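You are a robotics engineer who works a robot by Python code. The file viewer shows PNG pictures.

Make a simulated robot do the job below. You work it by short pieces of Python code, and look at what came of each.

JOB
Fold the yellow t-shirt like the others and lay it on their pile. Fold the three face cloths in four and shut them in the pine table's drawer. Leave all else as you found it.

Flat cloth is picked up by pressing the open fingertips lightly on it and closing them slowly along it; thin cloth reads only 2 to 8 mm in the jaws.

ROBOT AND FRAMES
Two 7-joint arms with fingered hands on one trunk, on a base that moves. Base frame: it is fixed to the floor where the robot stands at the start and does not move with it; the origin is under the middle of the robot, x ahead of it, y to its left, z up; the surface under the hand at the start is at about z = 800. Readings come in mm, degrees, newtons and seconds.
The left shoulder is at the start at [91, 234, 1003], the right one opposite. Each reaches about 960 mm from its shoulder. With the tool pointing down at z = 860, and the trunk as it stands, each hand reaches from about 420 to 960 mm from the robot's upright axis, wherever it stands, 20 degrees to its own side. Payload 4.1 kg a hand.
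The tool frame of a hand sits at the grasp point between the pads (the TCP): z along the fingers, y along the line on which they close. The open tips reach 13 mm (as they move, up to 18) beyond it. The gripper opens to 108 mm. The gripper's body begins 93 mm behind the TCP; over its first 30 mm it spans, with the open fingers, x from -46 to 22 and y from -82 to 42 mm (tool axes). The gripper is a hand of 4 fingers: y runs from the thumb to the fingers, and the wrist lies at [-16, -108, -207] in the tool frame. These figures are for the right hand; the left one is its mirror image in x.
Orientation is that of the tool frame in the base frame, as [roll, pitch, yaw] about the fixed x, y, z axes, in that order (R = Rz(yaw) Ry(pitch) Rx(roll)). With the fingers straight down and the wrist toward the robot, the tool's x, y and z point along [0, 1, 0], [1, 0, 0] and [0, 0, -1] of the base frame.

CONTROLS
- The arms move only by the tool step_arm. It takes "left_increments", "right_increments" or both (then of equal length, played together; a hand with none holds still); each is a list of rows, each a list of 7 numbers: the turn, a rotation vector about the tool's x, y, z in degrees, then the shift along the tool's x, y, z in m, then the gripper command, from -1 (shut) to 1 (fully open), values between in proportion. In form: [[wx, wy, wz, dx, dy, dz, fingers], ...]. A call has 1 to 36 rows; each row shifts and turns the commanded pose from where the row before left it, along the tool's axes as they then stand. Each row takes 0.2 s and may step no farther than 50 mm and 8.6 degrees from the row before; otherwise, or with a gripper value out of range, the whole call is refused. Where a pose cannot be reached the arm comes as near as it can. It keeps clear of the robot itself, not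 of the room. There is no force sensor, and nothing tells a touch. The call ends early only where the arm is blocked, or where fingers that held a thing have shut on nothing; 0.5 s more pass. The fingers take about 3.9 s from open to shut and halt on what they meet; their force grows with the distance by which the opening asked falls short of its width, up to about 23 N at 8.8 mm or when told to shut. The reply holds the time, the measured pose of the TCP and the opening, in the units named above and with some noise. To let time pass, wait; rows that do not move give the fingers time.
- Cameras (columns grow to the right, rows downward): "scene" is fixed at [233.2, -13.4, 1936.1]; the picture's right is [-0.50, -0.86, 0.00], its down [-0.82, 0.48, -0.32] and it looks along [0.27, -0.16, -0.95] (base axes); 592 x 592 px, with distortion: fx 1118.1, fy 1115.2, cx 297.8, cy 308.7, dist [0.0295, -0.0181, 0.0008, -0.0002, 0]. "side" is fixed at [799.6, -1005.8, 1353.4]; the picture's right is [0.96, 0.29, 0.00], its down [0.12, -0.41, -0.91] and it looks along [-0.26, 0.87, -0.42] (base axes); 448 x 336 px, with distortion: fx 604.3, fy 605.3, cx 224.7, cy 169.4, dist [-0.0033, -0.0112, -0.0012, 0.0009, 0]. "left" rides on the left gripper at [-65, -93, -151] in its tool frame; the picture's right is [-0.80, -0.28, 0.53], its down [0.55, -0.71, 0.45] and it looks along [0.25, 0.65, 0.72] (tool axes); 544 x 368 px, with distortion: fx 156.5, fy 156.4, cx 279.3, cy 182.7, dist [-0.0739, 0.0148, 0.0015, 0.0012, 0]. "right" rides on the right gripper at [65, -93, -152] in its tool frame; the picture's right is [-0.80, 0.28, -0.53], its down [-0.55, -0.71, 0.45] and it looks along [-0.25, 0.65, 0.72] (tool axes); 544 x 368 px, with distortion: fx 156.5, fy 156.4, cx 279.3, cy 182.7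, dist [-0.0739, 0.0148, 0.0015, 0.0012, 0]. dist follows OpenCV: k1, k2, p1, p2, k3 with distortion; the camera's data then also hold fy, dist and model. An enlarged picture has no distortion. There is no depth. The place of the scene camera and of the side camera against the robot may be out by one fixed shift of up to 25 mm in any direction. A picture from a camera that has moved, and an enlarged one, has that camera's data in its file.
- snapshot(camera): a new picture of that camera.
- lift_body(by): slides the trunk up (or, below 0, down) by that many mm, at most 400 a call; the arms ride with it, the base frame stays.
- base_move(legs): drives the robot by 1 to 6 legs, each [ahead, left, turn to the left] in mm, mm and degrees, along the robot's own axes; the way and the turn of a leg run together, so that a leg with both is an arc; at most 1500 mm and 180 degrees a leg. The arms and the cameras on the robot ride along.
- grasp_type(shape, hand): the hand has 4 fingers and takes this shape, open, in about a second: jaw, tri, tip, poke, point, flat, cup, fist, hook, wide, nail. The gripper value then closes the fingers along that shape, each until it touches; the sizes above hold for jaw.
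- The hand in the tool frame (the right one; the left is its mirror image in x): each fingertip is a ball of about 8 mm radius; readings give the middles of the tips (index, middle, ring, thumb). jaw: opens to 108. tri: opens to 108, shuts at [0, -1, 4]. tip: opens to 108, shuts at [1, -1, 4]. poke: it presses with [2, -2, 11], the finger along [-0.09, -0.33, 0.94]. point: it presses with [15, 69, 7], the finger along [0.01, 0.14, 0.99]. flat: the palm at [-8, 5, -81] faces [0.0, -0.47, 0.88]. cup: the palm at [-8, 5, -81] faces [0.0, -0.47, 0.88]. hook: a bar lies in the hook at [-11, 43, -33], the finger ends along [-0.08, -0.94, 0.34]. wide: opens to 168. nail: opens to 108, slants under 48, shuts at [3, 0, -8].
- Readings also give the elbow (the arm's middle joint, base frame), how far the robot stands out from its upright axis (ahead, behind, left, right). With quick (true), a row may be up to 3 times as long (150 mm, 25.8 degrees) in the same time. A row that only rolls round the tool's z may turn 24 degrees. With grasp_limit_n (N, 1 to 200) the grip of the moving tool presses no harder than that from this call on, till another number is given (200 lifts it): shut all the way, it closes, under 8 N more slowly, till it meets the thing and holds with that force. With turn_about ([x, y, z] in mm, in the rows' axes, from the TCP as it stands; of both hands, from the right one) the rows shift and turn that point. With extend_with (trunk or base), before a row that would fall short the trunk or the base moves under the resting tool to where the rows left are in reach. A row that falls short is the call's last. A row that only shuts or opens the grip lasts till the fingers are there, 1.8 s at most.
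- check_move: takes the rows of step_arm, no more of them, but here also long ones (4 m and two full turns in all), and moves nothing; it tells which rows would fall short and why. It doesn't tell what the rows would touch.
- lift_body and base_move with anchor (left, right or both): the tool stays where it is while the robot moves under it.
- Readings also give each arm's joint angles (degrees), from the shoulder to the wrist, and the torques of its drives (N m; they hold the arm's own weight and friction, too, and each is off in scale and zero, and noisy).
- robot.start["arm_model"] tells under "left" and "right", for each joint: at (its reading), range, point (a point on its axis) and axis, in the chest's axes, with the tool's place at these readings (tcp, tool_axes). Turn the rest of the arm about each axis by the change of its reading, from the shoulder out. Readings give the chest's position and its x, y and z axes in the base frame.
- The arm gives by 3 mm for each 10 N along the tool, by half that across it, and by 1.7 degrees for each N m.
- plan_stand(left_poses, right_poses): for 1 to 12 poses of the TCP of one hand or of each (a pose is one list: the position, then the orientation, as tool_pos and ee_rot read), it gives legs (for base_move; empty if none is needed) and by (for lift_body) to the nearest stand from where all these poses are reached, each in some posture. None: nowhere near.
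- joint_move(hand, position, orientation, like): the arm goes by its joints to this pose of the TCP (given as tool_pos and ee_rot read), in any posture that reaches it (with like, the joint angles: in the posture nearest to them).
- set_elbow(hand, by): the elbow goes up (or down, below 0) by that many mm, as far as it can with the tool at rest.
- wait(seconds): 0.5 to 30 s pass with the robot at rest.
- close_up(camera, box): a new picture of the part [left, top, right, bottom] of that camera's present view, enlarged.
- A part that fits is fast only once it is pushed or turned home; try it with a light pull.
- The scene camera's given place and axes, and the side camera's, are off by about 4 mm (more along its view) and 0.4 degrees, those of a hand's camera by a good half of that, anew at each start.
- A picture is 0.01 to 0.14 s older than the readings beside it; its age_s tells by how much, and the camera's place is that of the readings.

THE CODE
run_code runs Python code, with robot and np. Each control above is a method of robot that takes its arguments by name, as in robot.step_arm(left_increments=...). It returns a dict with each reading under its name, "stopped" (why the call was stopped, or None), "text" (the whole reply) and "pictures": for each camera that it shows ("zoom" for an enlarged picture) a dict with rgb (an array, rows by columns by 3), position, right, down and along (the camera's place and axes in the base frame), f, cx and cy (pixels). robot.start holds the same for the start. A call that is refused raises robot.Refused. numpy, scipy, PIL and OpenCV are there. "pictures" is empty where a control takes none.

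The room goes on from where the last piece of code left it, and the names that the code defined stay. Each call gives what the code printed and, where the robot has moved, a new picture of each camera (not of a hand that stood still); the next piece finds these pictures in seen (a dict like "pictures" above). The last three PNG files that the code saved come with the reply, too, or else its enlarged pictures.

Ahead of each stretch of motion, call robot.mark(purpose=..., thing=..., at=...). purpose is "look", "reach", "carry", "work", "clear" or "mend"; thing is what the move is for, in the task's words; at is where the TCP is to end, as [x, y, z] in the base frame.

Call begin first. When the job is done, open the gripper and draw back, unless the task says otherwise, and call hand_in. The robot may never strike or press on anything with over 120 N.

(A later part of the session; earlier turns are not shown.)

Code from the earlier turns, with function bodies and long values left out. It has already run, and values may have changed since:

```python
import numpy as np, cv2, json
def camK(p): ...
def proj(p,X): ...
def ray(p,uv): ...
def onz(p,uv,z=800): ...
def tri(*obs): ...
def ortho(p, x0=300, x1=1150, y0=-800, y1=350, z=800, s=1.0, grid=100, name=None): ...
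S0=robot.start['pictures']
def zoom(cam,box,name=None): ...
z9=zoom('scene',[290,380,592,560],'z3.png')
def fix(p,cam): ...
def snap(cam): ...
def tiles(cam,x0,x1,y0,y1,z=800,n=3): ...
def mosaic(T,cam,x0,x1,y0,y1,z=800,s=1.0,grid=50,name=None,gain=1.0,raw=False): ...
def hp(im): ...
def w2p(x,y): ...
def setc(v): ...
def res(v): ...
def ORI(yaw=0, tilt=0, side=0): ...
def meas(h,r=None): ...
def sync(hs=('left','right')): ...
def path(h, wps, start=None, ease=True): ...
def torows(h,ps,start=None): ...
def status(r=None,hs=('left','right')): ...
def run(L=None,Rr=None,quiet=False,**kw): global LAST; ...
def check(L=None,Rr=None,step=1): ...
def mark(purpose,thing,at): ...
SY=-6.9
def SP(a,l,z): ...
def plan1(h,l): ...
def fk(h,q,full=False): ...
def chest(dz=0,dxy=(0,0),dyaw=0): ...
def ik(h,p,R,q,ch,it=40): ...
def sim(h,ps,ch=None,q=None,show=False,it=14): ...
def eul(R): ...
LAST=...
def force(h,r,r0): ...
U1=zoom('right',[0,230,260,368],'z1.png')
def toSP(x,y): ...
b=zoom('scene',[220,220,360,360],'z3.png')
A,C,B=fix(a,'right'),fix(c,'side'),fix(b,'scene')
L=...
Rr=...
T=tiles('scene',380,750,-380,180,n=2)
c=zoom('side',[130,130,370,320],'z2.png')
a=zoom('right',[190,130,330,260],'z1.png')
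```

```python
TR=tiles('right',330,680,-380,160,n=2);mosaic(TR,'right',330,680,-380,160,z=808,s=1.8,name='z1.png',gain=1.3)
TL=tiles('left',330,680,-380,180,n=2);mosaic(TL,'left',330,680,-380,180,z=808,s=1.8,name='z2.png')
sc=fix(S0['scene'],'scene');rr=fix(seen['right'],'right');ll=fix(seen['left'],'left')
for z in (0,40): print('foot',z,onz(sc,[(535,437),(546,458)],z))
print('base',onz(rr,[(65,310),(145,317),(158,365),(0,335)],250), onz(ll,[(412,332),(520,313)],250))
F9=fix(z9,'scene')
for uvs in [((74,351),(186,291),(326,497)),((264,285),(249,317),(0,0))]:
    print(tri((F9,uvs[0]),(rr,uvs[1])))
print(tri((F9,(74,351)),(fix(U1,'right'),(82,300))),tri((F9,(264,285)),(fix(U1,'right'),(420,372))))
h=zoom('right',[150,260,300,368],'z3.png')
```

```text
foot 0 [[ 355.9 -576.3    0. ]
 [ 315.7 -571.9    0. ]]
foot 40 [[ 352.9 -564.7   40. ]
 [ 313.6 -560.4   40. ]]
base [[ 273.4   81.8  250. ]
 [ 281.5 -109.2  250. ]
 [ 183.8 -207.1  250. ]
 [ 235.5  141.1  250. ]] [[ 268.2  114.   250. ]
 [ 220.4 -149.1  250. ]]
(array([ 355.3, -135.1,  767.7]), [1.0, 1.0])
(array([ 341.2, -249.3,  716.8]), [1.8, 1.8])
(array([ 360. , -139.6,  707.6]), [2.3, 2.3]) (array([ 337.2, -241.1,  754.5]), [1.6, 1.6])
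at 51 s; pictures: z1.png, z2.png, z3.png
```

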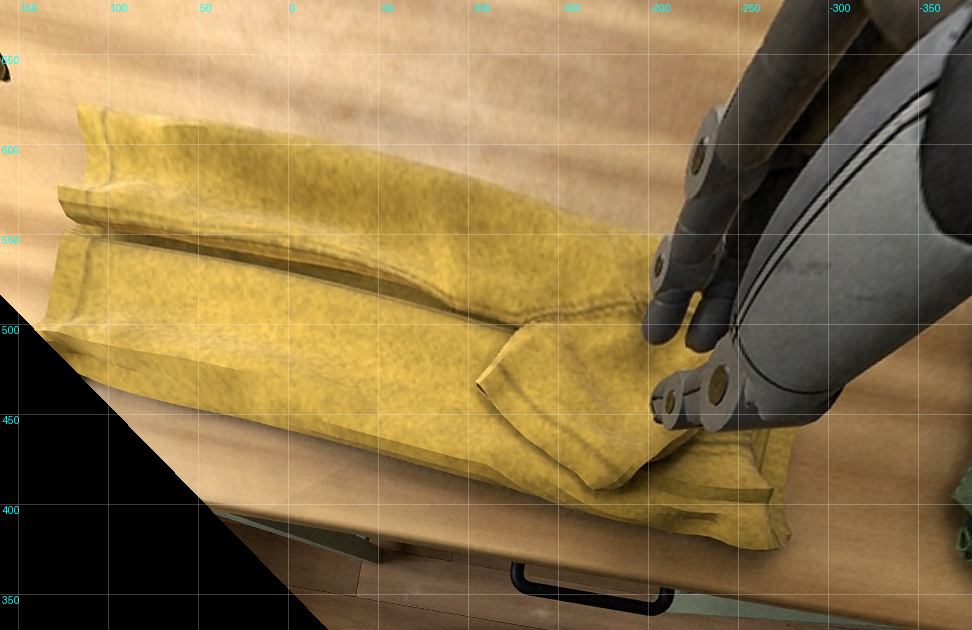

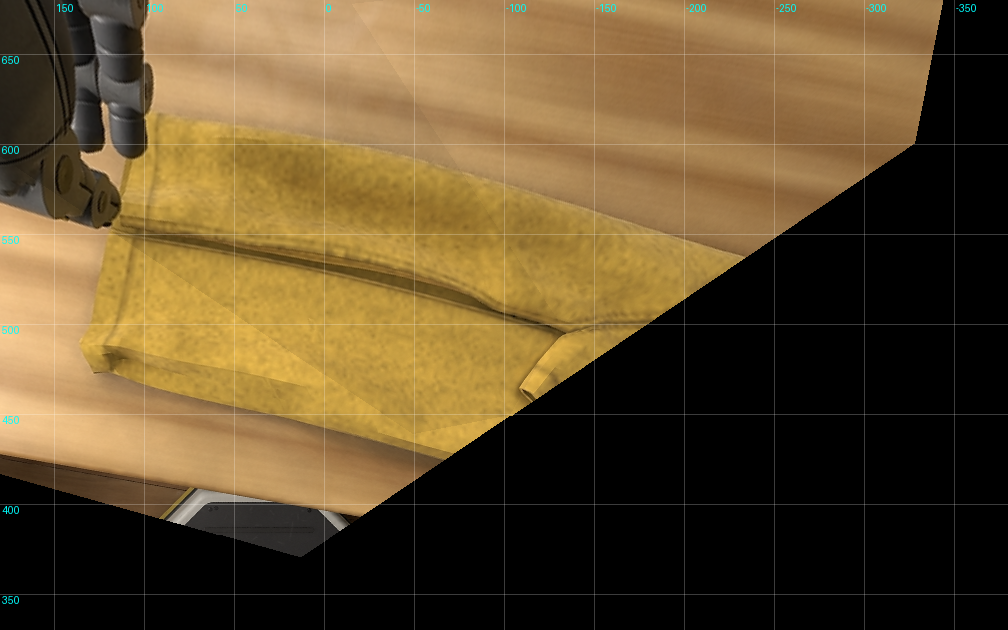

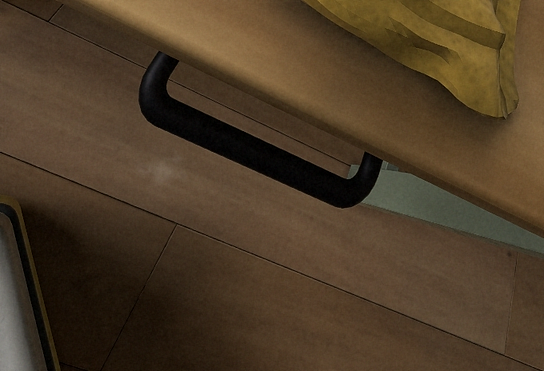

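```python
SO=np.array([547,120.]);SY=-14.5;ea=np.array([np.cos(np.radians(SY)),np.sin(np.radians(SY))]);el=np.array([ea[1],-ea[0]])
mark('work','yellow t-shirt',SP(12,200,817))
L=path('left',[(7,SP(6,42,850),ORI(SY,1.2),36),(3,SP(6,42,817),None,36)])
Rr=path('right',[(7,SP(12,200,852),ORI(SY,1.2),36),(3,SP(12,200,817),None,36)])
L+=path('left',[(11,None,None,82),(1,None,None,82)],start=L[-1],ease=False)
Rr+=path('right',[(11,None,None,82),(1,None,None,82)],start=Rr[-1],ease=False)
L+=path('left',[(4,SP(6,42,870),None,82)],start=L[-1])
Rr+=path('right',[(4,SP(12,200,870),None,82)],start=Rr[-1])
print(sim('left',L),sim('right',Rr))
r=run(L,Rr)
TR=tiles('right',330,680,-380,160,n=2);mosaic(TR,'right',330,680,-380,160,z=808,s=1.8,name='z1.png',gain=1.3)
T=tiles('scene',330,680,-380,160,n=2);mosaic(T,'scene',330,680,-380,160,z=808,s=1.8,name='z3.png')
c=zoom('side',[100,130,340,320],'z2.png')
```

```text
(np.float64(0.0), array([ 38.,  40., -74., 117.,  10., -83.,  74.]), array([ 42.,  43., -68., 124.,  21., -73.,  76.]), np.float64(2.0)) (np.float64(0.0), array([   7.,    7.,  -50.,  113.,  -20., -104.,   55.]), array([ 17.,  33., -43., 137., -11., -96.,  66.]), np.float64(4.0))
left pos [542.3  78.5 871. ] err [0.  0.7 1. ] roterr [-0.1  0.  -0. ] gap 81.2 q [41.0, 42.0, -70.4, 124.4, 14.9, -79.4, 73.4] elb [328.0, 444.0, 1048.0]
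right pos [510.3 -76.6 869.3] err [ 1.8  0.  -0.7] roterr [-0.1 -0.1  0. ] gap 80.6 q [20.6, 15.7, -51.5, 120.5, -11.2, -107.1, 67.9] elb [230.0, -310.0, 913.0]
t 58.9 stopped None
at 59 s; pictures: scene, right, left, side, z1.png, z3.png, z2.png
```

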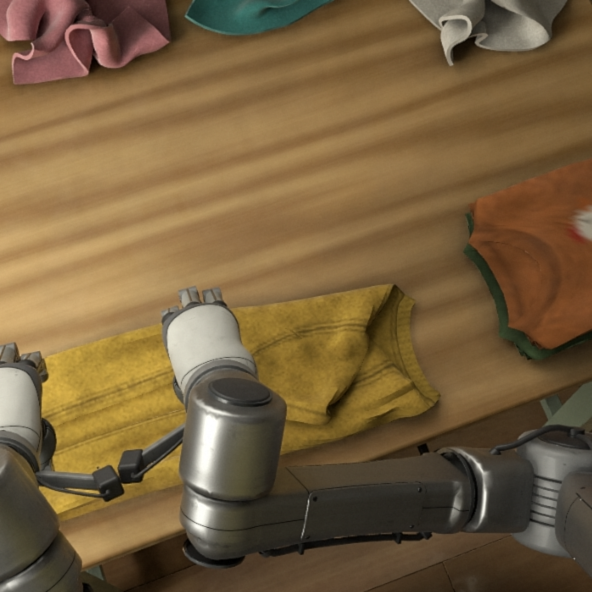

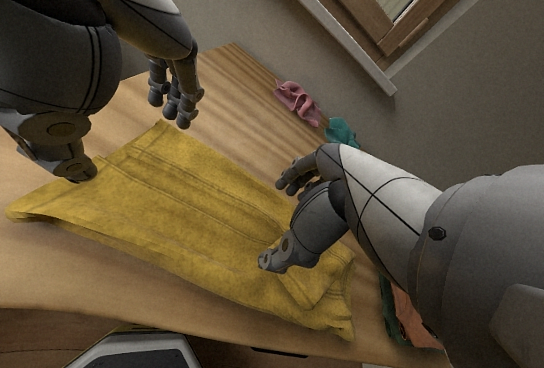

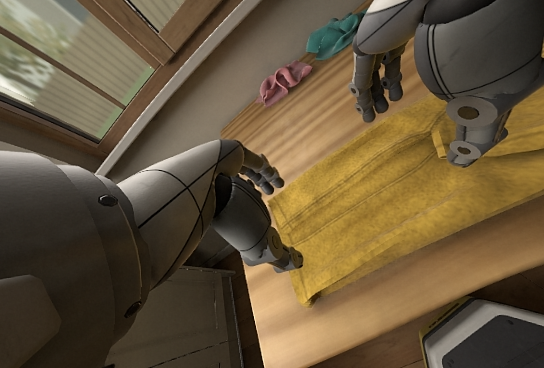

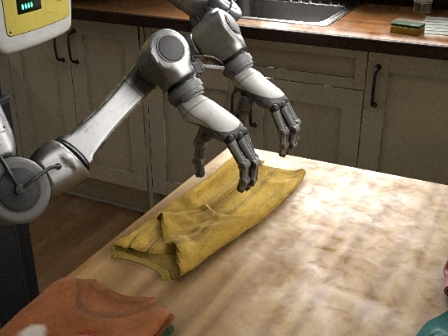

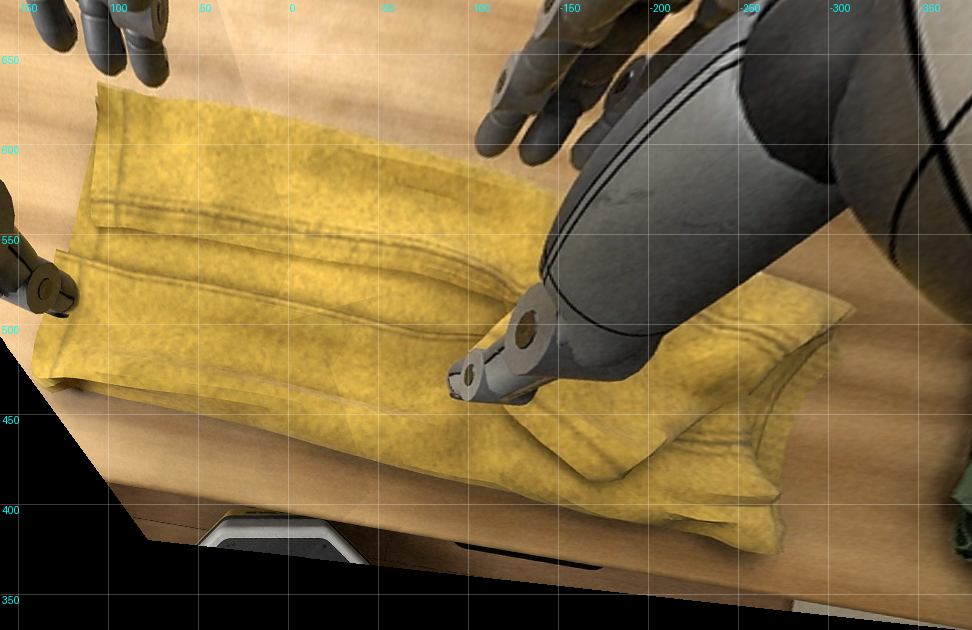

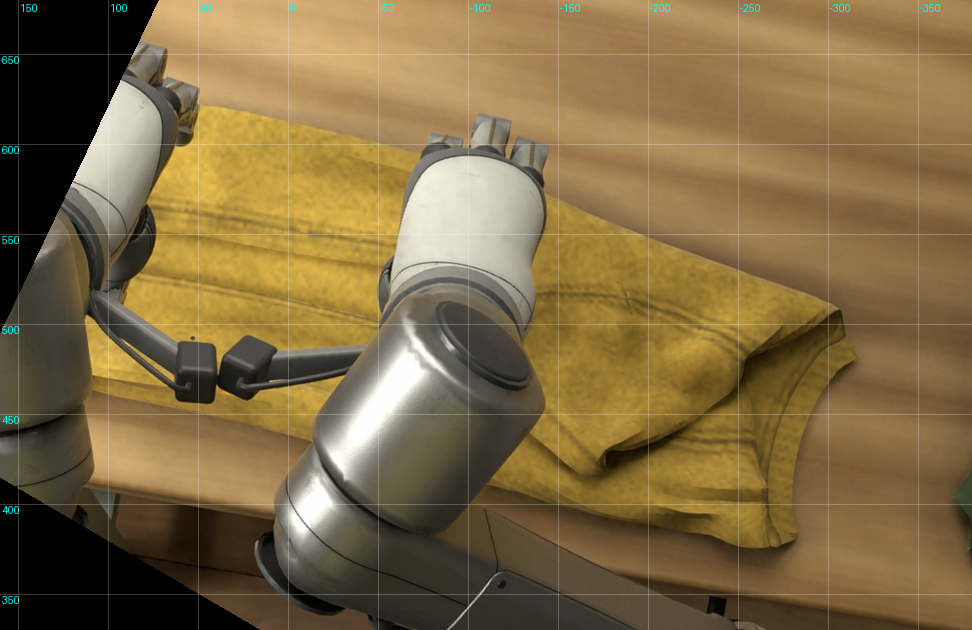

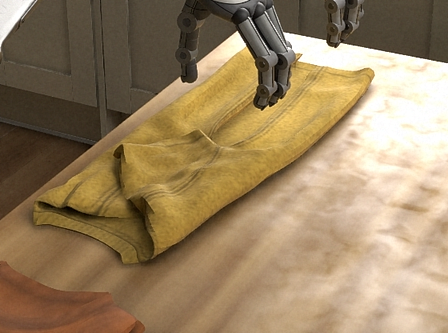

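```python
def handpts(h,p,R):
    m=1 if h=='right' else -1
    P=[((0,0,0),20),((-10,25,-45),30),((-10,20,-95),35),((0,-45,-50),20),((-12,-45,-125),42),((-16,-80,-170),42),((-16,-108,-207),50),((65,-93,-152),20),((35,-100,-175),12)]
    return np.array([p+R.apply([a[0]*m,a[1],a[2]]) for a,_ in P]),np.array([r for _,r in P])
def clear(L,Rr):
    n=max(len(L),len(Rr));best=(1e9,)
    for i in range(n):
        a,ra=handpts('left',*L[min(i,len(L)-1)][:2]);b,rb=handpts('right',*Rr[min(i,len(Rr)-1)][:2])
        d=np.linalg.norm(a[:,None]-b[None],axis=2)-ra[:,None]-rb[None]
        if d.min()<best[0]: best=(round(d.min()),i,np.unravel_index(d.argmin(),d.shape))
    return best
YL=SY-90;YR=SY+90
def plan3():
    L=path('left',[(16,SP(63,15,880),ORI(YL,4),26),(3,SP(63,15,813),None,26),(7,SP(63,90,930),ORI(YL,-10),0),(5,SP(63,215,975),ORI(YL,-20),0),(9,SP(63,385,845),ORI(YL,-35),0)])
    Rr=path('right',[(16,SP(-62,21,880),ORI(YR,-3),26),(3,SP(-62,21,813),None,26),(7,SP(-62,90,930),ORI(YR,10),0),(5,SP(-62,215,975),ORI(YR,20),0),(9,SP(-62,385,845),ORI(YR,35),0)])
    return L,Rr
L,Rr=plan3();print(clear(L,Rr))
for d in [((0,0),0),((-20,-120),-10),((-42,-246),-10),((-100,-150),-10)]:
    print(d,sim('left',L,chest(0,*d)),sim('right',Rr,chest(0,*d)))
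sim('left',L,show=4);sim('right',Rr,show=4)
```

```text
(-10, 0, (np.int64(7), np.int64(7)))
((0, 0), 0) (np.float64(0.0), array([ 41., -21., -92.,  44.,  16., -78., -68.]), array([ 91.,  54., -71., 124., 116., -28.,  73.]), np.float64(21.0)) (np.float64(14.9), array([  -7.,   16.,  -67.,  106.,  -11., -106.,  -82.]), array([ 45.,  74., -20., 142., 126., -24.,  67.]), np.float64(18.0))
((-20, -120), -10) (np.float64(0.0), array([ 26.,  17., -94.,  86.,  16., -69., -82.]), array([ 80.,  80., -61., 130., 126., -17.,  75.]), np.float64(27.0)) (np.float64(0.0), array([  32.,   -7.,  -77.,   76.,  -10., -103.,  -62.]), array([ 61.,  58., -62., 131., 110., -11.,  71.]), np.float64(23.0))
((-42, -246), -10) (np.float64(0.0), array([ 19.,  34., -98.,  68.,  21., -75., -98.]), array([ 69.,  90., -57., 122., 132., -11.,  71.]), np.float64(35.0)) (np.float64(153.8), array([ 41., -21., -94.,  39.,  -8., -97.,  -1.]), array([ 85.,  41., -63., 118.,  85.,  -2.,  79.]), np.float64(10.0))
((-100, -150), -10) (np.float64(0.0), array([ 32.,  18., -85.,  59.,  27., -73., -92.]), array([ 76.,  76., -58., 117., 123., -23.,  66.]), np.float64(27.0)) (np.float64(0.0), array([ 37., -18., -76.,  45.,  -4., -94., -60.]), array([ 73.,  48., -58., 118., 110., -16.,  73.]), np.float64(16.0))
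0 [543.  78. 870.] [ 41.  42. -71. 124.  16. -78.  73.] 0.0 0.0 elb [ 330.  445. 1049.] wr [ 439.  124. 1075.]
4 [557.  81. 872.] [ 45.  49. -72. 121.  26. -59.  55.] 0.0 0.0 elb [ 337.  473. 1090.] wr [ 473.  161. 1076.]
8 [579.  85. 876.] [ 62.  54. -85. 113.  62. -32.  12.] 0.0 0.0 elb [ 378.  477. 1186.] wr [ 551.  201. 1077.]
12 [599.  89. 879.] [ 69.  49. -82.  97. 112. -43. -52.] 0.0 0.0 elb [ 411.  439. 1210.] wr [ 628.  208. 1078.]
16 [604.  90. 863.] [ 66.  45. -77.  89. 115. -52. -64.] 0.0 0.0 elb [ 415.  423. 1183.] wr [ 651.  204. 1062.]
20 [602.  81. 831.] [ 64.  42. -77.  88. 110. -51. -62.] 0.0 0.0 elb [ 416.  410. 1162.] wr [ 647.  189. 1034.]
24 [589.  32. 915.] [ 76.  41. -82.  99. 101. -54. -39.] 0.0 0.0 elb [ 444.  382. 1229.] wr [ 625.  105. 1135.]
28 [567. -53. 965.] [ 86.  31. -84.  99.  96. -59. -22.] 0.0 0.0 elb [ 471.  300. 1268.] wr [ 595.  -12. 1194.]
32 [ 542. -150.  959.] [ 91.  14. -86.  88.  94. -64. -14.] 0.0 0.0 elb [ 473.  182. 1271.] wr [ 561. -141. 1192.]
36 [ 519. -240.  879.] [ 89.  -9. -91.  62.  92. -68. -17.] 0.0 0.0 elb [ 422.   47. 1214.] wr [ 530. -263. 1111.]
39 [ 512. -269.  845.] [ 86. -21. -92.  44.  91. -70. -24.] 0.0 0.0 elb [ 375.   -8. 1182.] wr [ 520. -302. 1077.]
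0 [508. -74. 870.] [  20.   16.  -51.  120.  -11. -106.   67.] 0.0 0.0 elb [ 229. -308.  912.] wr [ 395.  -64. 1075.]
4 [502. -32. 872.] [ 23.  17. -54. 122.  -3. -99.  56.] 0.0 0.0 elb [ 244. -315.  921.] wr [ 395.  -58. 1079.]
8 [493.  37. 876.] [ 31.  20. -58. 121.  17. -86.  38.] 0.0 0.0 elb [ 295. -324.  952.] wr [ 420.  -38. 1086.]
12 [484.  97. 879.] [ 42.  20. -61. 115.  38. -76.  18.] 0.0 0.0 elb [ 351. -308.  995.] wr [4.600e+02 1.000e+00 1.091e+03]
16 [482. 115. 863.] [ 44.  19. -64. 111.  43. -71.  11.] 0.0 0.0 elb [ 363. -299. 1005.] wr [ 473.   17. 1075.]
20 [480. 108. 831.] [ 41.  20. -65. 110.  41. -66.   9.] 0.0 0.0 elb [ 347. -312.  991.] wr [ 469.    3. 1041.]
24 [468.  62. 915.] [ 39.  30. -58. 126.  45. -65.  10.] 0.0 0.0 elb [ 335. -380. 1008.] wr [ 450.  -73. 1105.]
28 [446. -22. 965.] [ 31.  46. -49. 139.  53. -56.   6.] 0.0 0.0 elb [ 280. -479. 1037.] wr [ 422. -182. 1134.]
32 [ 421. -119.  959.] [ 17.  66. -40. 142.  72. -35. -14.] 3.3 0.4 elb [ 181. -572. 1100.] wr [ 392. -302. 1102.]
36 [ 398. -209.  879.] [  1.  70. -28. 128. 121. -32. -71.] 0.0 0.0 elb [ 101. -594. 1116.] wr [ 363. -408.  996.]
39 [ 391. -237.  845.] [ -7.  64. -20. 120. 126. -42. -82.] 0.0 0.0 elb [  66. -578. 1079.] wr [ 354. -442.  952.]
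at 59 s; pictures: none, as the robot has not moved
```

```python
r=check(L,Rr)
PC=np.array([443,-494.]);PY=-7.5;pa=np.array([np.cos(np.radians(PY)),np.sin(np.radians(PY))]);pl=np.array([pa[1],-pa[0]])
def PP(a,l,z): return np.r_[PC+a*pa+l*pl,z]   # pile frame: l>0 toward the fold end
def plan4():
    L=path('left',[(10,SP(63,215,880),ORI(YL,30),26),(3,SP(63,215,820),None,26),(8,SP(63,300,1050),ORI(YL,0),0),(8,PP(63,-110,1060),ORI(PY-90,-10),0),(9,PP(63,105,865),ORI(PY-90,-35),0)],start=plan3()[0][-1])
    Rr=path('right',[(10,SP(-62,215,880),ORI(YR,-30),26),(3,SP(-62,215,820),None,26),(8,SP(-62,300,1050),ORI(YR,0),0),(8,PP(-62,-110,1060),ORI(PY+90,10),0),(9,PP(-62,105,865),ORI(PY+90,35),0)],start=plan3()[1][-1])
    return L,Rr
L4,R4=plan4();print(clear(L4,R4))
for d in [((-60,-120),-10),((-60,-150),-20),((-80,-200),-10),((-40,-180),-20),((-60,-300),-10),((-80,-380),-10)]:
  for dz in (0,100):
    print(d,dz,[ (float(x[0]),float(x[3])) for x in (sim('left',L,chest(dz,*d),it=8),sim('right',Rr,chest(dz,*d),it=8),sim('left',L4,chest(dz,*d),q=[80,20,-80,90,95,-60,-20],it=10),sim('right',R4,chest(dz,*d),q=[30,40,-50,120,60,-40,0],it=10))])
```

```text
step 2 left hand would fall short: row 19, 20 (row 19: the arm would meet the robot's body; short by 13.0 mm and 1.0 degrees; no clear posture reaches the last pose from here; it does with the base 0.0 mm ahead and -100.0 to the left; it does with the tool turned by [-29.0, 8.0, 0.0] degrees about the base axes; with extend_with the robot looks for a place from which the rows are in reach)
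left fingertips at the last pose, as now bent (base frame): [[494.0, -302.0, 816.0], [511.0, -307.0, 815.0], [529.0, -314.0, 818.0], [528.0, -229.0, 872.0]]
right fingertips at the last pose, as now bent (base frame): [[393.0, -194.0, 869.0], [411.0, -198.0, 870.0], [429.0, -205.0, 873.0], [387.0, -275.0, 815.0]]
(49, 21, (np.int64(7), np.int64(2)))
((-60, -120), -10) 0 [(0.0, 28.0), (0.0, 9.0), (302.3, 34.0), (0.0, 19.0)]
((-60, -120), -10) 100 [(21.2, 21.0), (0.0, 26.0), (293.7, 26.0), (0.0, 29.0)]
((-60, -150), -20) 0 [(0.0, 53.0), (116.0, 23.0), (138.5, 34.0), (0.0, 17.0)]
((-60, -150), -20) 100 [(16.6, 12.0), (1812.9, 55.0), (141.0, 41.0), (0.0, 24.0)]
((-80, -200), -10) 0 [(0.0, 30.0), (115.7, 10.0), (187.0, 29.0), (0.0, 13.0)]
((-80, -200), -10) 100 [(15.9, 20.0), (2034.7, 48.0), (255.7, 34.0), (0.0, 24.0)]
((-40, -180), -20) 0 [(4.5, 38.0), (160.0, 8.0), (104.1, 34.0), (0.0, 13.0)]
((-40, -180), -20) 100 [(0.0, 9.0), (261.1, 17.0), (86.3, 34.0), (0.0, 24.0)]
((-60, -300), -10) 0 [(0.0, 39.0), (1882.1, 54.0), (0.0, 18.0), (27.3, 12.0)]
((-60, -300), -10) 100 [(96.7, 21.0), (1830.7, 76.0), (45.5, 32.0), (134.3, 18.0)]
((-80, -380), -10) 0 [(25.2, 43.0), (1695.6, 51.0), (0.0, 18.0), (1910.5, 66.0)]
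((-80, -380), -10) 100 [(397.5, 40.0), (2504.9, 134.0), (23.2, 40.0), (1656.4, 117.0)]
at 59 s; pictures: scene, side
```

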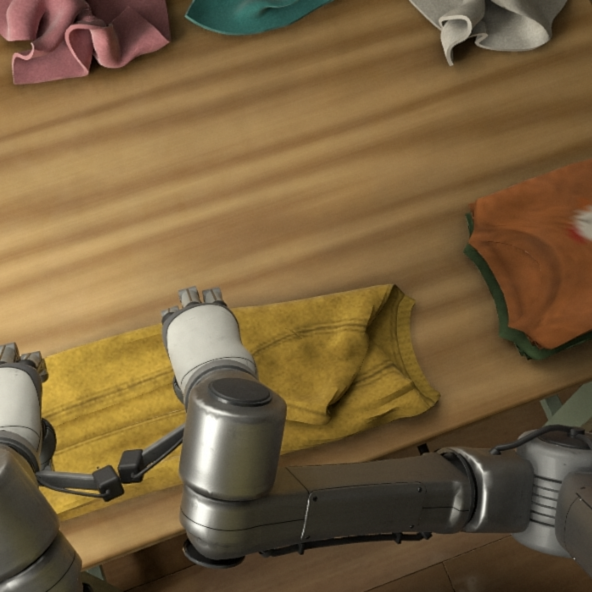

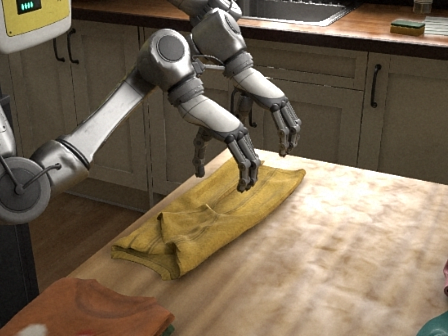

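```python
L,Rr=plan3()
print(sim('left',L[:26],it=8),sim('right',Rr[:26],it=8))
print(sim('left',L[28:],chest(0,(-33,-126)),q=[76,41,-82,99,101,-54,-39]),sim('right',Rr[28:],chest(0,(-33,-126)),q=[39,30,-58,126,45,-65,10]))
mark('reach','yellow t-shirt',SP(63,15,835))
L=path('left',[(16,SP(63,15,870),ORI(YL,4),28),(3,SP(63,15,838),None,26)])
Rr=path('right',[(4,SP(-5,185,885),ORI(SY+20,0),70),(12,SP(-62,21,870),ORI(YR,-3),28),(3,SP(-62,21,838),None,26)])
print(clear(L,Rr))
r=run(L,Rr)
TR=tiles('right',420,680,0,200,n=3);mosaic(TR,'right',420,680,0,200,z=808,s=3,name='z1.png',gain=1.1,grid=20)
TL=tiles('left',420,680,0,200,n=3);mosaic(TL,'left',420,680,0,200,z=808,s=3,name='z2.png',grid=20)
```

```text
(np.float64(0.0), array([ 41.,  40., -90.,  84.,  16., -78., -69.]), array([ 84.,  54., -70., 124., 118., -28.,  73.]), np.float64(21.0)) (np.float64(0.0), array([  21.,   16.,  -65.,  106.,  -10., -106.,    7.]), array([ 44.,  32., -51., 129.,  46., -66.,  67.]), np.float64(6.0))
(np.float64(0.0), array([ 82.,   3., -95.,  75.,  86., -67., -36.]), array([ 87.,  45., -83., 102., 101., -61., -15.]), np.float64(5.0)) (np.float64(0.0), array([ 16.,  27., -55., 125.,  44., -62., -59.]), array([ 40.,  63., -48., 136., 104., -16.,  11.]), np.float64(14.0))
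(-7, 0, (np.int64(7), np.int64(7)))
left pos [604.9  90.4 838.4] err [0.7 0.7 0.4] roterr [-0.3  0.1 -0.2] gap 25.4 q [65.1, 44.2, -78.4, 87.9, 115.8, -50.4, -66.2] elb [414.1, 418.0, 1175.0]
right pos [483.5 115.  837.9] err [ 1.8 -0.2 -0.1] roterr [-0.3 -0.  -0.2] gap 26.2 q [40.7, 17.2, -63.0, 108.9, 40.5, -71.1, 8.0] elb [345.0, -294.0, 986.0]
t 63.9 stopped None
at 64 s; pictures: scene, right, left, side, z1.png, z2.png
```

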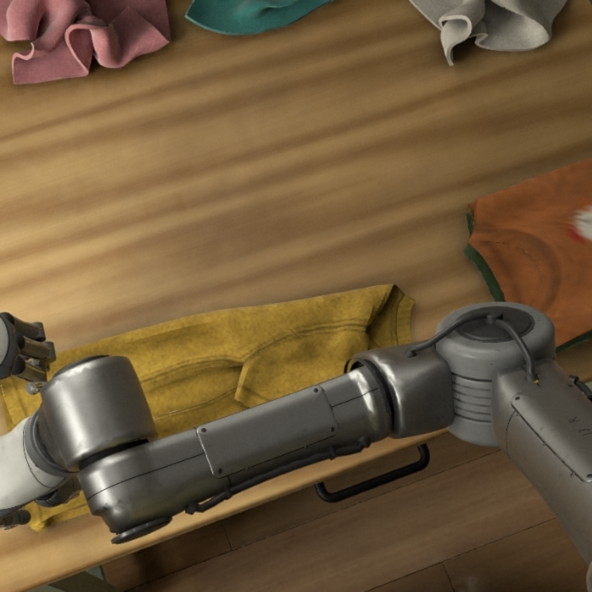

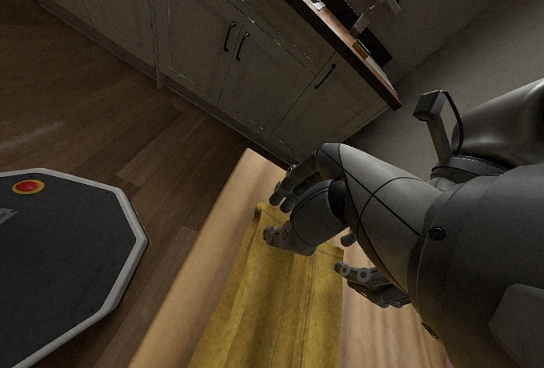

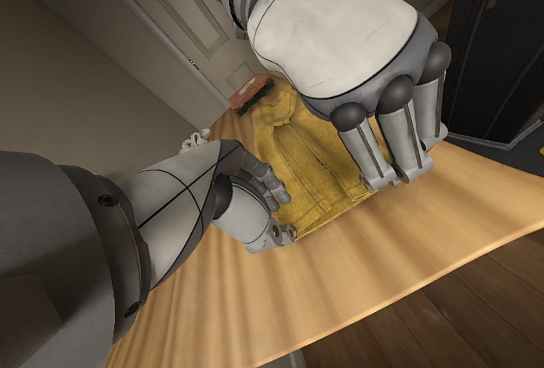

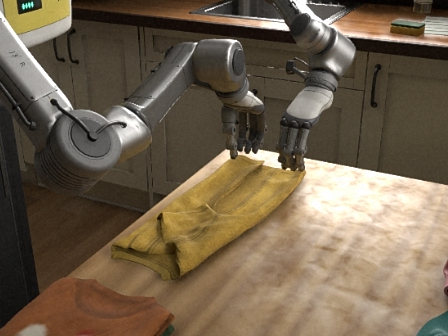

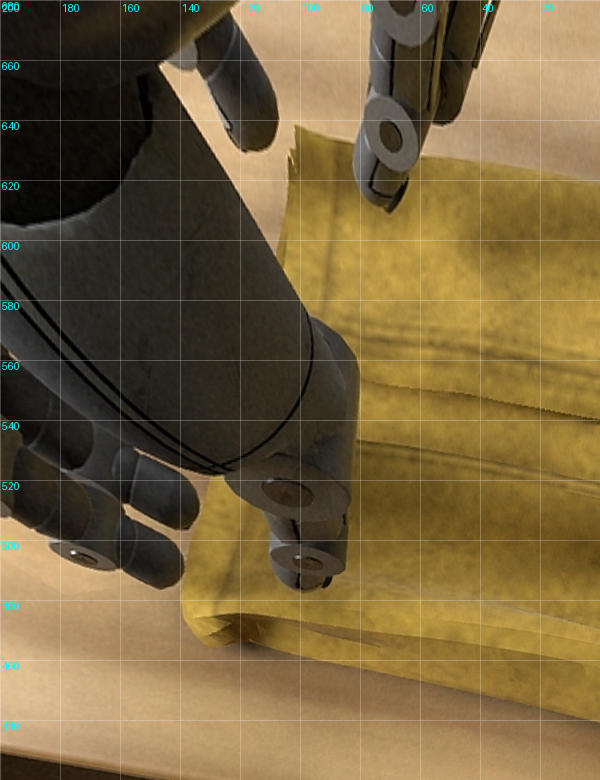

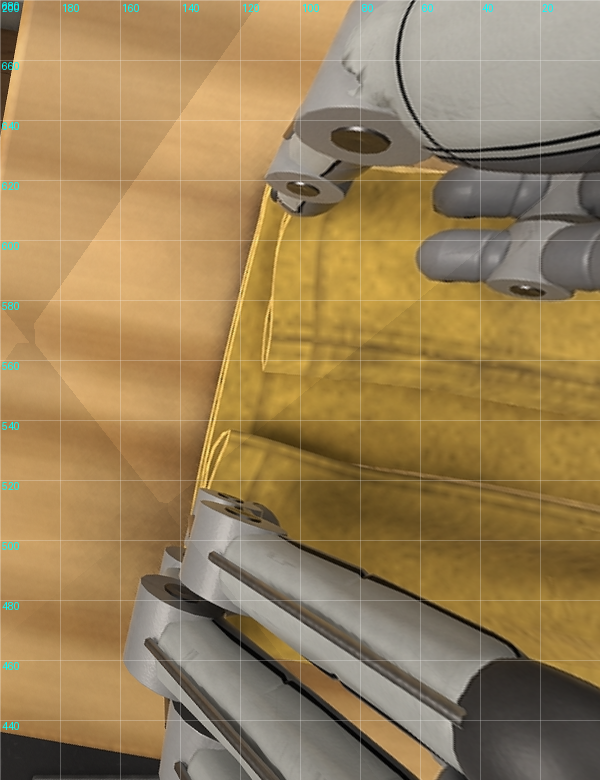

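```python
mark('reach','yellow t-shirt',SP(63,15,812))
L=path('left',[(3,SP(63,16,812),None,26)]);Rr=path('right',[(3,SP(-63,22,812),None,26)])
L+=path('left',[(8,None,None,0),(2,None,None,0)],start=L[-1],ease=False)
Rr+=path('right',[(8,None,None,0),(2,None,None,0)],start=Rr[-1],ease=False)
r=run(L,Rr)
for h in('left','right'): print(r[h+'_fingertips'])
a=zoom('left',[250,150,420,270],'z1.png');b=zoom('right',[230,170,380,300],'z2.png');c=zoom('side',[200,130,320,210],'z3.png')
```

```text
left pos [604.6  88.8 814.7] err [0.6 0.1 2.7] roterr [-0.4  0.  -0.2] gap 8.9 q [64.0, 42.3, -79.5, 84.8, 116.3, -49.5, -68.8] elb [415.0, 409.0, 1163.0]
right pos [482.3 115.4 816. ] err [1.8 0.9 4. ] roterr [-0.1 -0.2 -0.2] gap 8.4 q [39.2, 16.9, -64.2, 106.5, 39.1, -68.4, 6.6] elb [336.0, -294.0, 978.0]
t 67.5 stopped None
[[-8.2, 10.8, 3.6], [8.4, 12.1, 3.2], [26.6, 8.0, -0.4], [-1.8, -4.2, -0.4]]
[[8.7, 11.4, 3.6], [-10.3, 12.4, 3.3], [-28.3, 8.4, 0.9], [1.9, -5.7, 1.5]]
at 67 s; pictures: scene, right, left, side, z1.png, z2.png, z3.png
```

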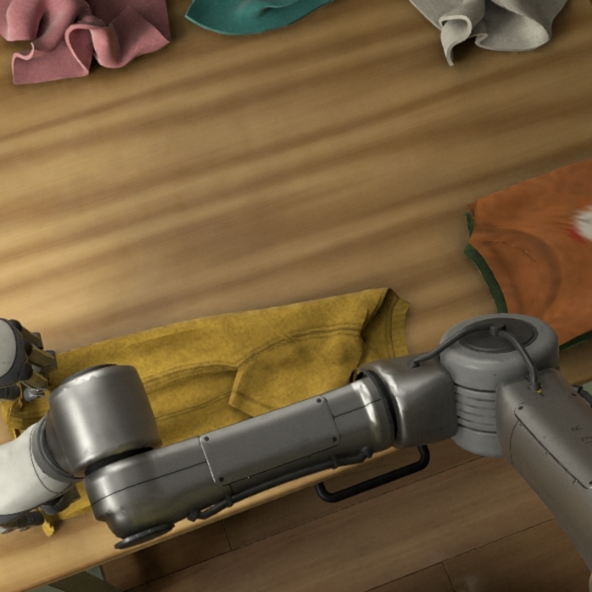

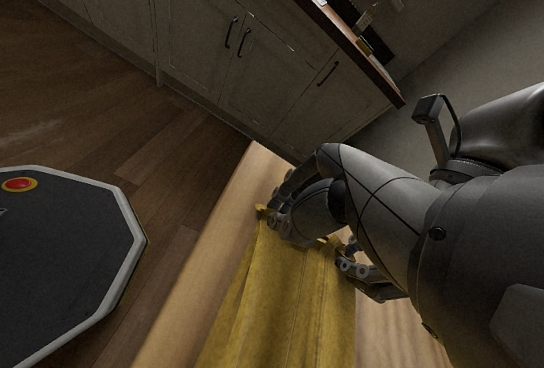

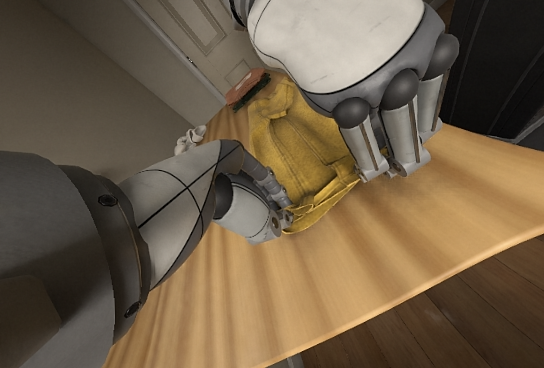

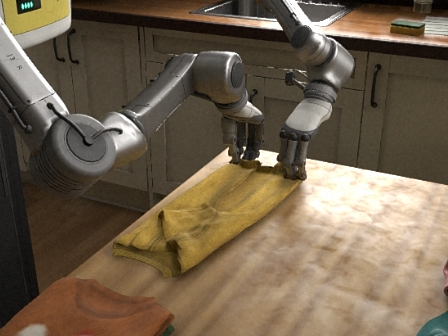

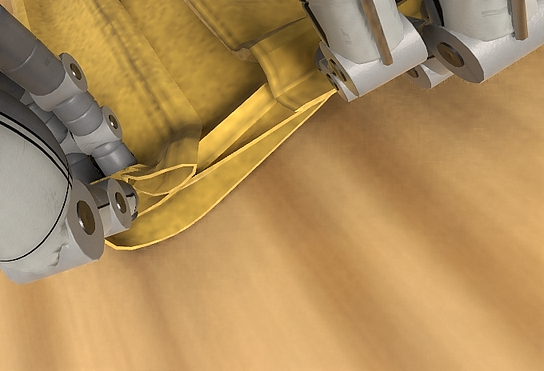

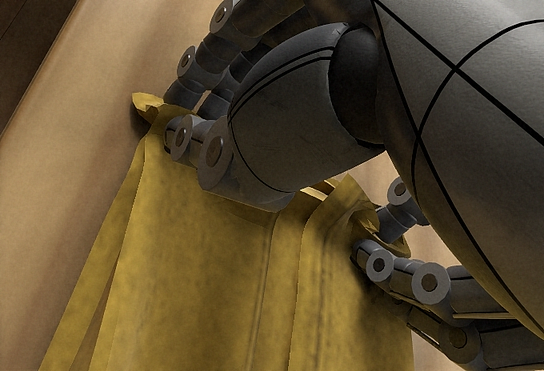

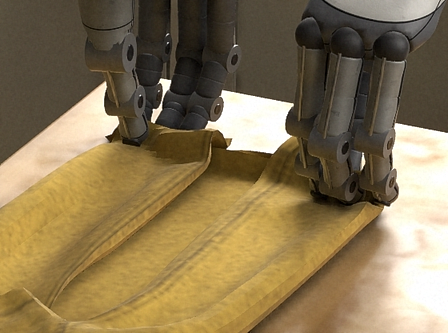

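```python
mark('work','yellow t-shirt',SP(63,255,955))
L=path('left',[(5,SP(64,52,885),ORI(YL,-5),0),(5,SP(64,125,955),ORI(YL,-15),0)])
Rr=path('right',[(5,SP(-63,56,885),ORI(YR,5),0),(5,SP(-63,127,955),ORI(YR,15),0)])
r=run(L,Rr)
c=zoom('side',[100,80,340,300],'z1.png')
```

```text
left pos [578.7 -17.4 956.2] err [ 1.  -0.4  1.2] roterr [ 0.  -0.   0.1] gap 2.5 q [89.0, 35.9, -90.4, 101.2, 101.4, -52.3, -27.1] elb [464.0, 324.0, 1297.0]
right pos [455.9  12.7 954.9] err [ 1.7 -0.1 -0.1] roterr [-0.1  0.  -0.1] gap 3.4 q [31.7, 37.3, -48.4, 135.8, 49.5, -63.0, 6.1] elb [293.0, -432.0, 1002.0]
t 70.7 stopped None
at 71 s; pictures: scene, right, left, side, z1.png
```

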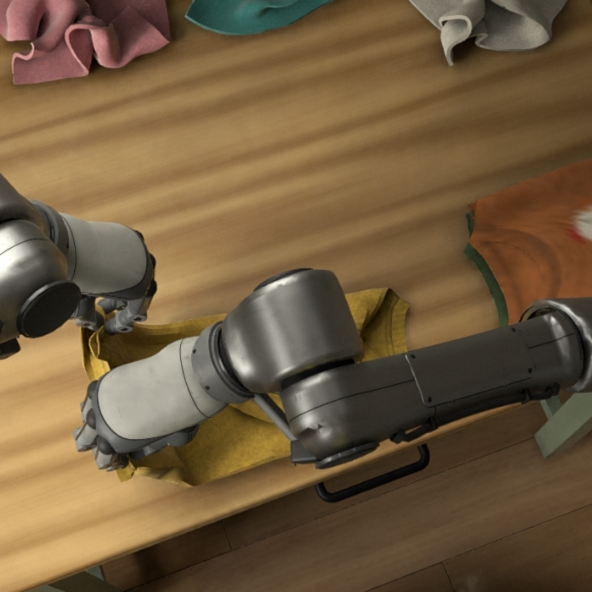

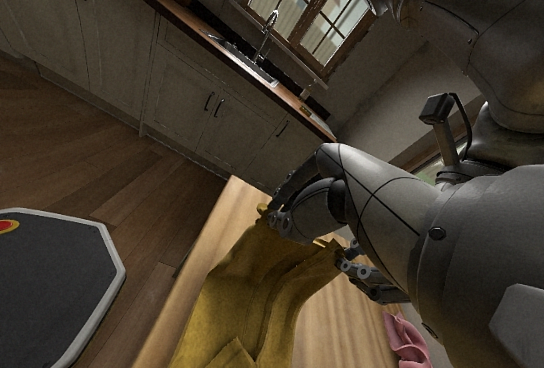

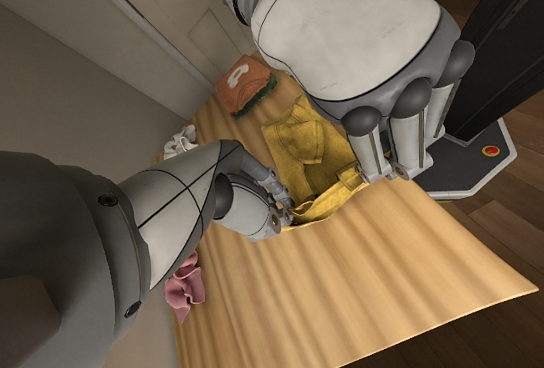

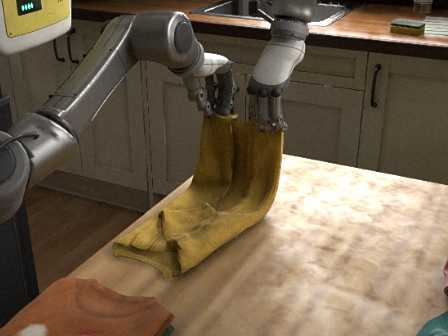

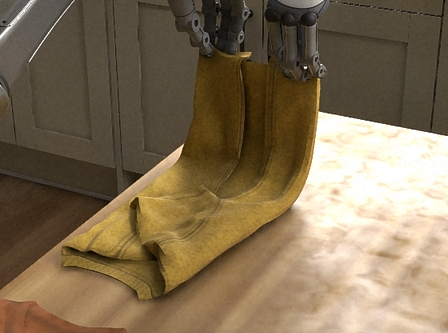

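```python
def base(legs,**kw):
    global LAST
    b0=np.array(LAST['robot x, y, heading'])
    LAST=robot.base_move(legs=[[float(v) for v in l] for l in legs],**kw)
    sync(); print('base',b0,'->',LAST['robot x, y, heading'],LAST['stopped']); return LAST
mark('work','yellow t-shirt',SP(63,378,848))
base([[-33,-126,0]]);status()
L=path('left',[(4,SP(64,325,915),ORI(YL,-28),0),(5,SP(64,378,846),ORI(YL,-35),0)])
Rr=path('right',[(4,SP(-63,325,915),ORI(YR,28),0),(5,SP(-63,378,846),ORI(YR,35),0)])
print(clear(L,Rr),sim('left',L,it=8),sim('right',Rr,it=8))
r=run(L,Rr)
c=zoom('side',[100,140,300,320],'z1.png')
```

```text
base [-2.4  2.  -0. ] -> [-32.3, -129.0, -0.0] None
left pos [ 545.5 -144.3  955.8] err [0. 0. 0.] roterr [0. 0. 0.] gap 2.5 q [89.0, 35.9, -90.5, 101.2, 101.3, -52.3, -27.1] elb [431.0, 196.0, 1297.0]
right pos [ 423.  -114.5  954.3] err [0. 0. 0.] roterr [0. 0. 0.] gap 3.4 q [31.7, 37.3, -48.4, 135.8, 49.5, -62.9, 6.1] elb [259.0, -559.0, 1002.0]
t 72.7 stopped None
(51, 3, (np.int64(7), np.int64(2))) (np.float64(0.0), array([  89.,    4., -102.,   77.,   93.,  -60.,  -26.]), array([ 93.,  34., -91., 100., 101., -53., -14.]), np.float64(6.0)) (np.float64(0.0), array([ 12.,  39., -48., 127.,  50., -60., -52.]), array([ 30.,  58., -43., 136.,  95., -22.,   4.]), np.float64(10.0))
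left pos [ 513.8 -261.6  846.7] err [-0.5  0.4  0.7] roterr [0.  0.2 0.1] gap 2.5 q [89.7, 4.8, -101.0, 78.4, 92.3, -60.1, -14.0] elb [426.0, 0.0, 1235.0]
right pos [ 391.2 -230.9  846.2] err [-0.2 -0.7  0.2] roterr [-0.1 -0.2 -0.1] gap 3.4 q [11.3, 57.9, -45.8, 127.7, 92.4, -22.3, -50.1] elb [122.9, -676.0, 1043.0]
t 75.7 stopped None
at 76 s; pictures: scene, right, left, side, z1.png
```

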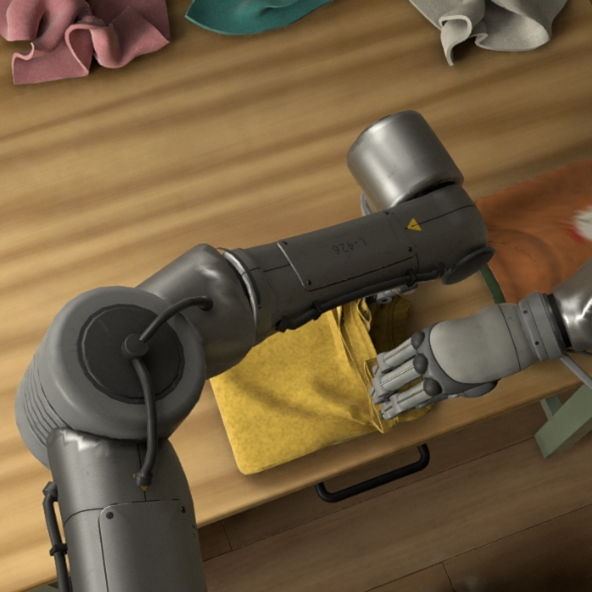

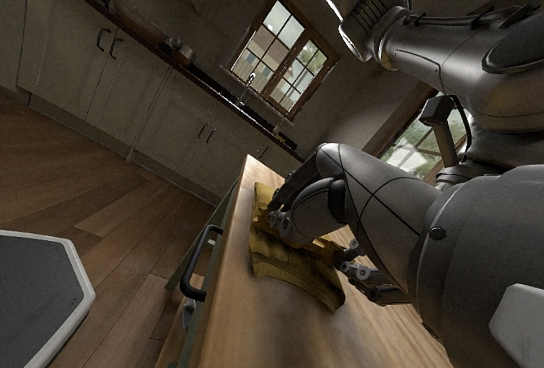

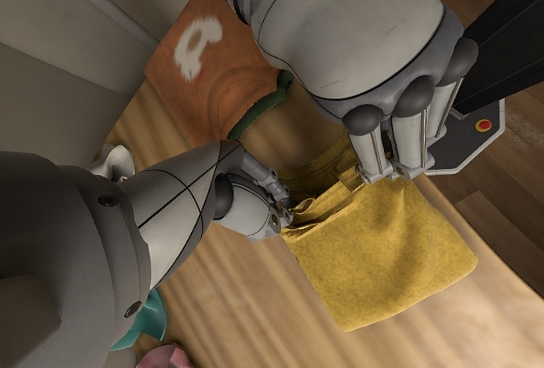

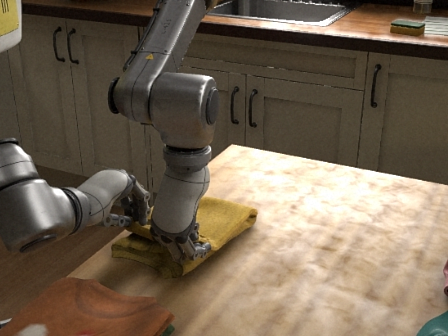

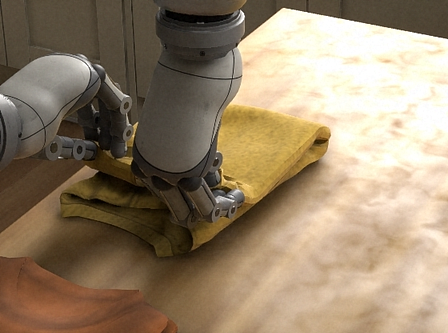

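```python
TL=tiles('left',300,650,-680,-20,n=2);mosaic(TL,'left',300,650,-680,-20,z=830,s=1.8,name='z2.png')
T=tiles('scene',330,680,-380,0,n=2);mosaic(T,'scene',330,680,-380,0,z=815,s=2,name='z3.png')
H3=zoom('right',[150,190,290,340],'z1.png')
```

```text
at 76 s; pictures: z2.png, z3.png, z1.png
```

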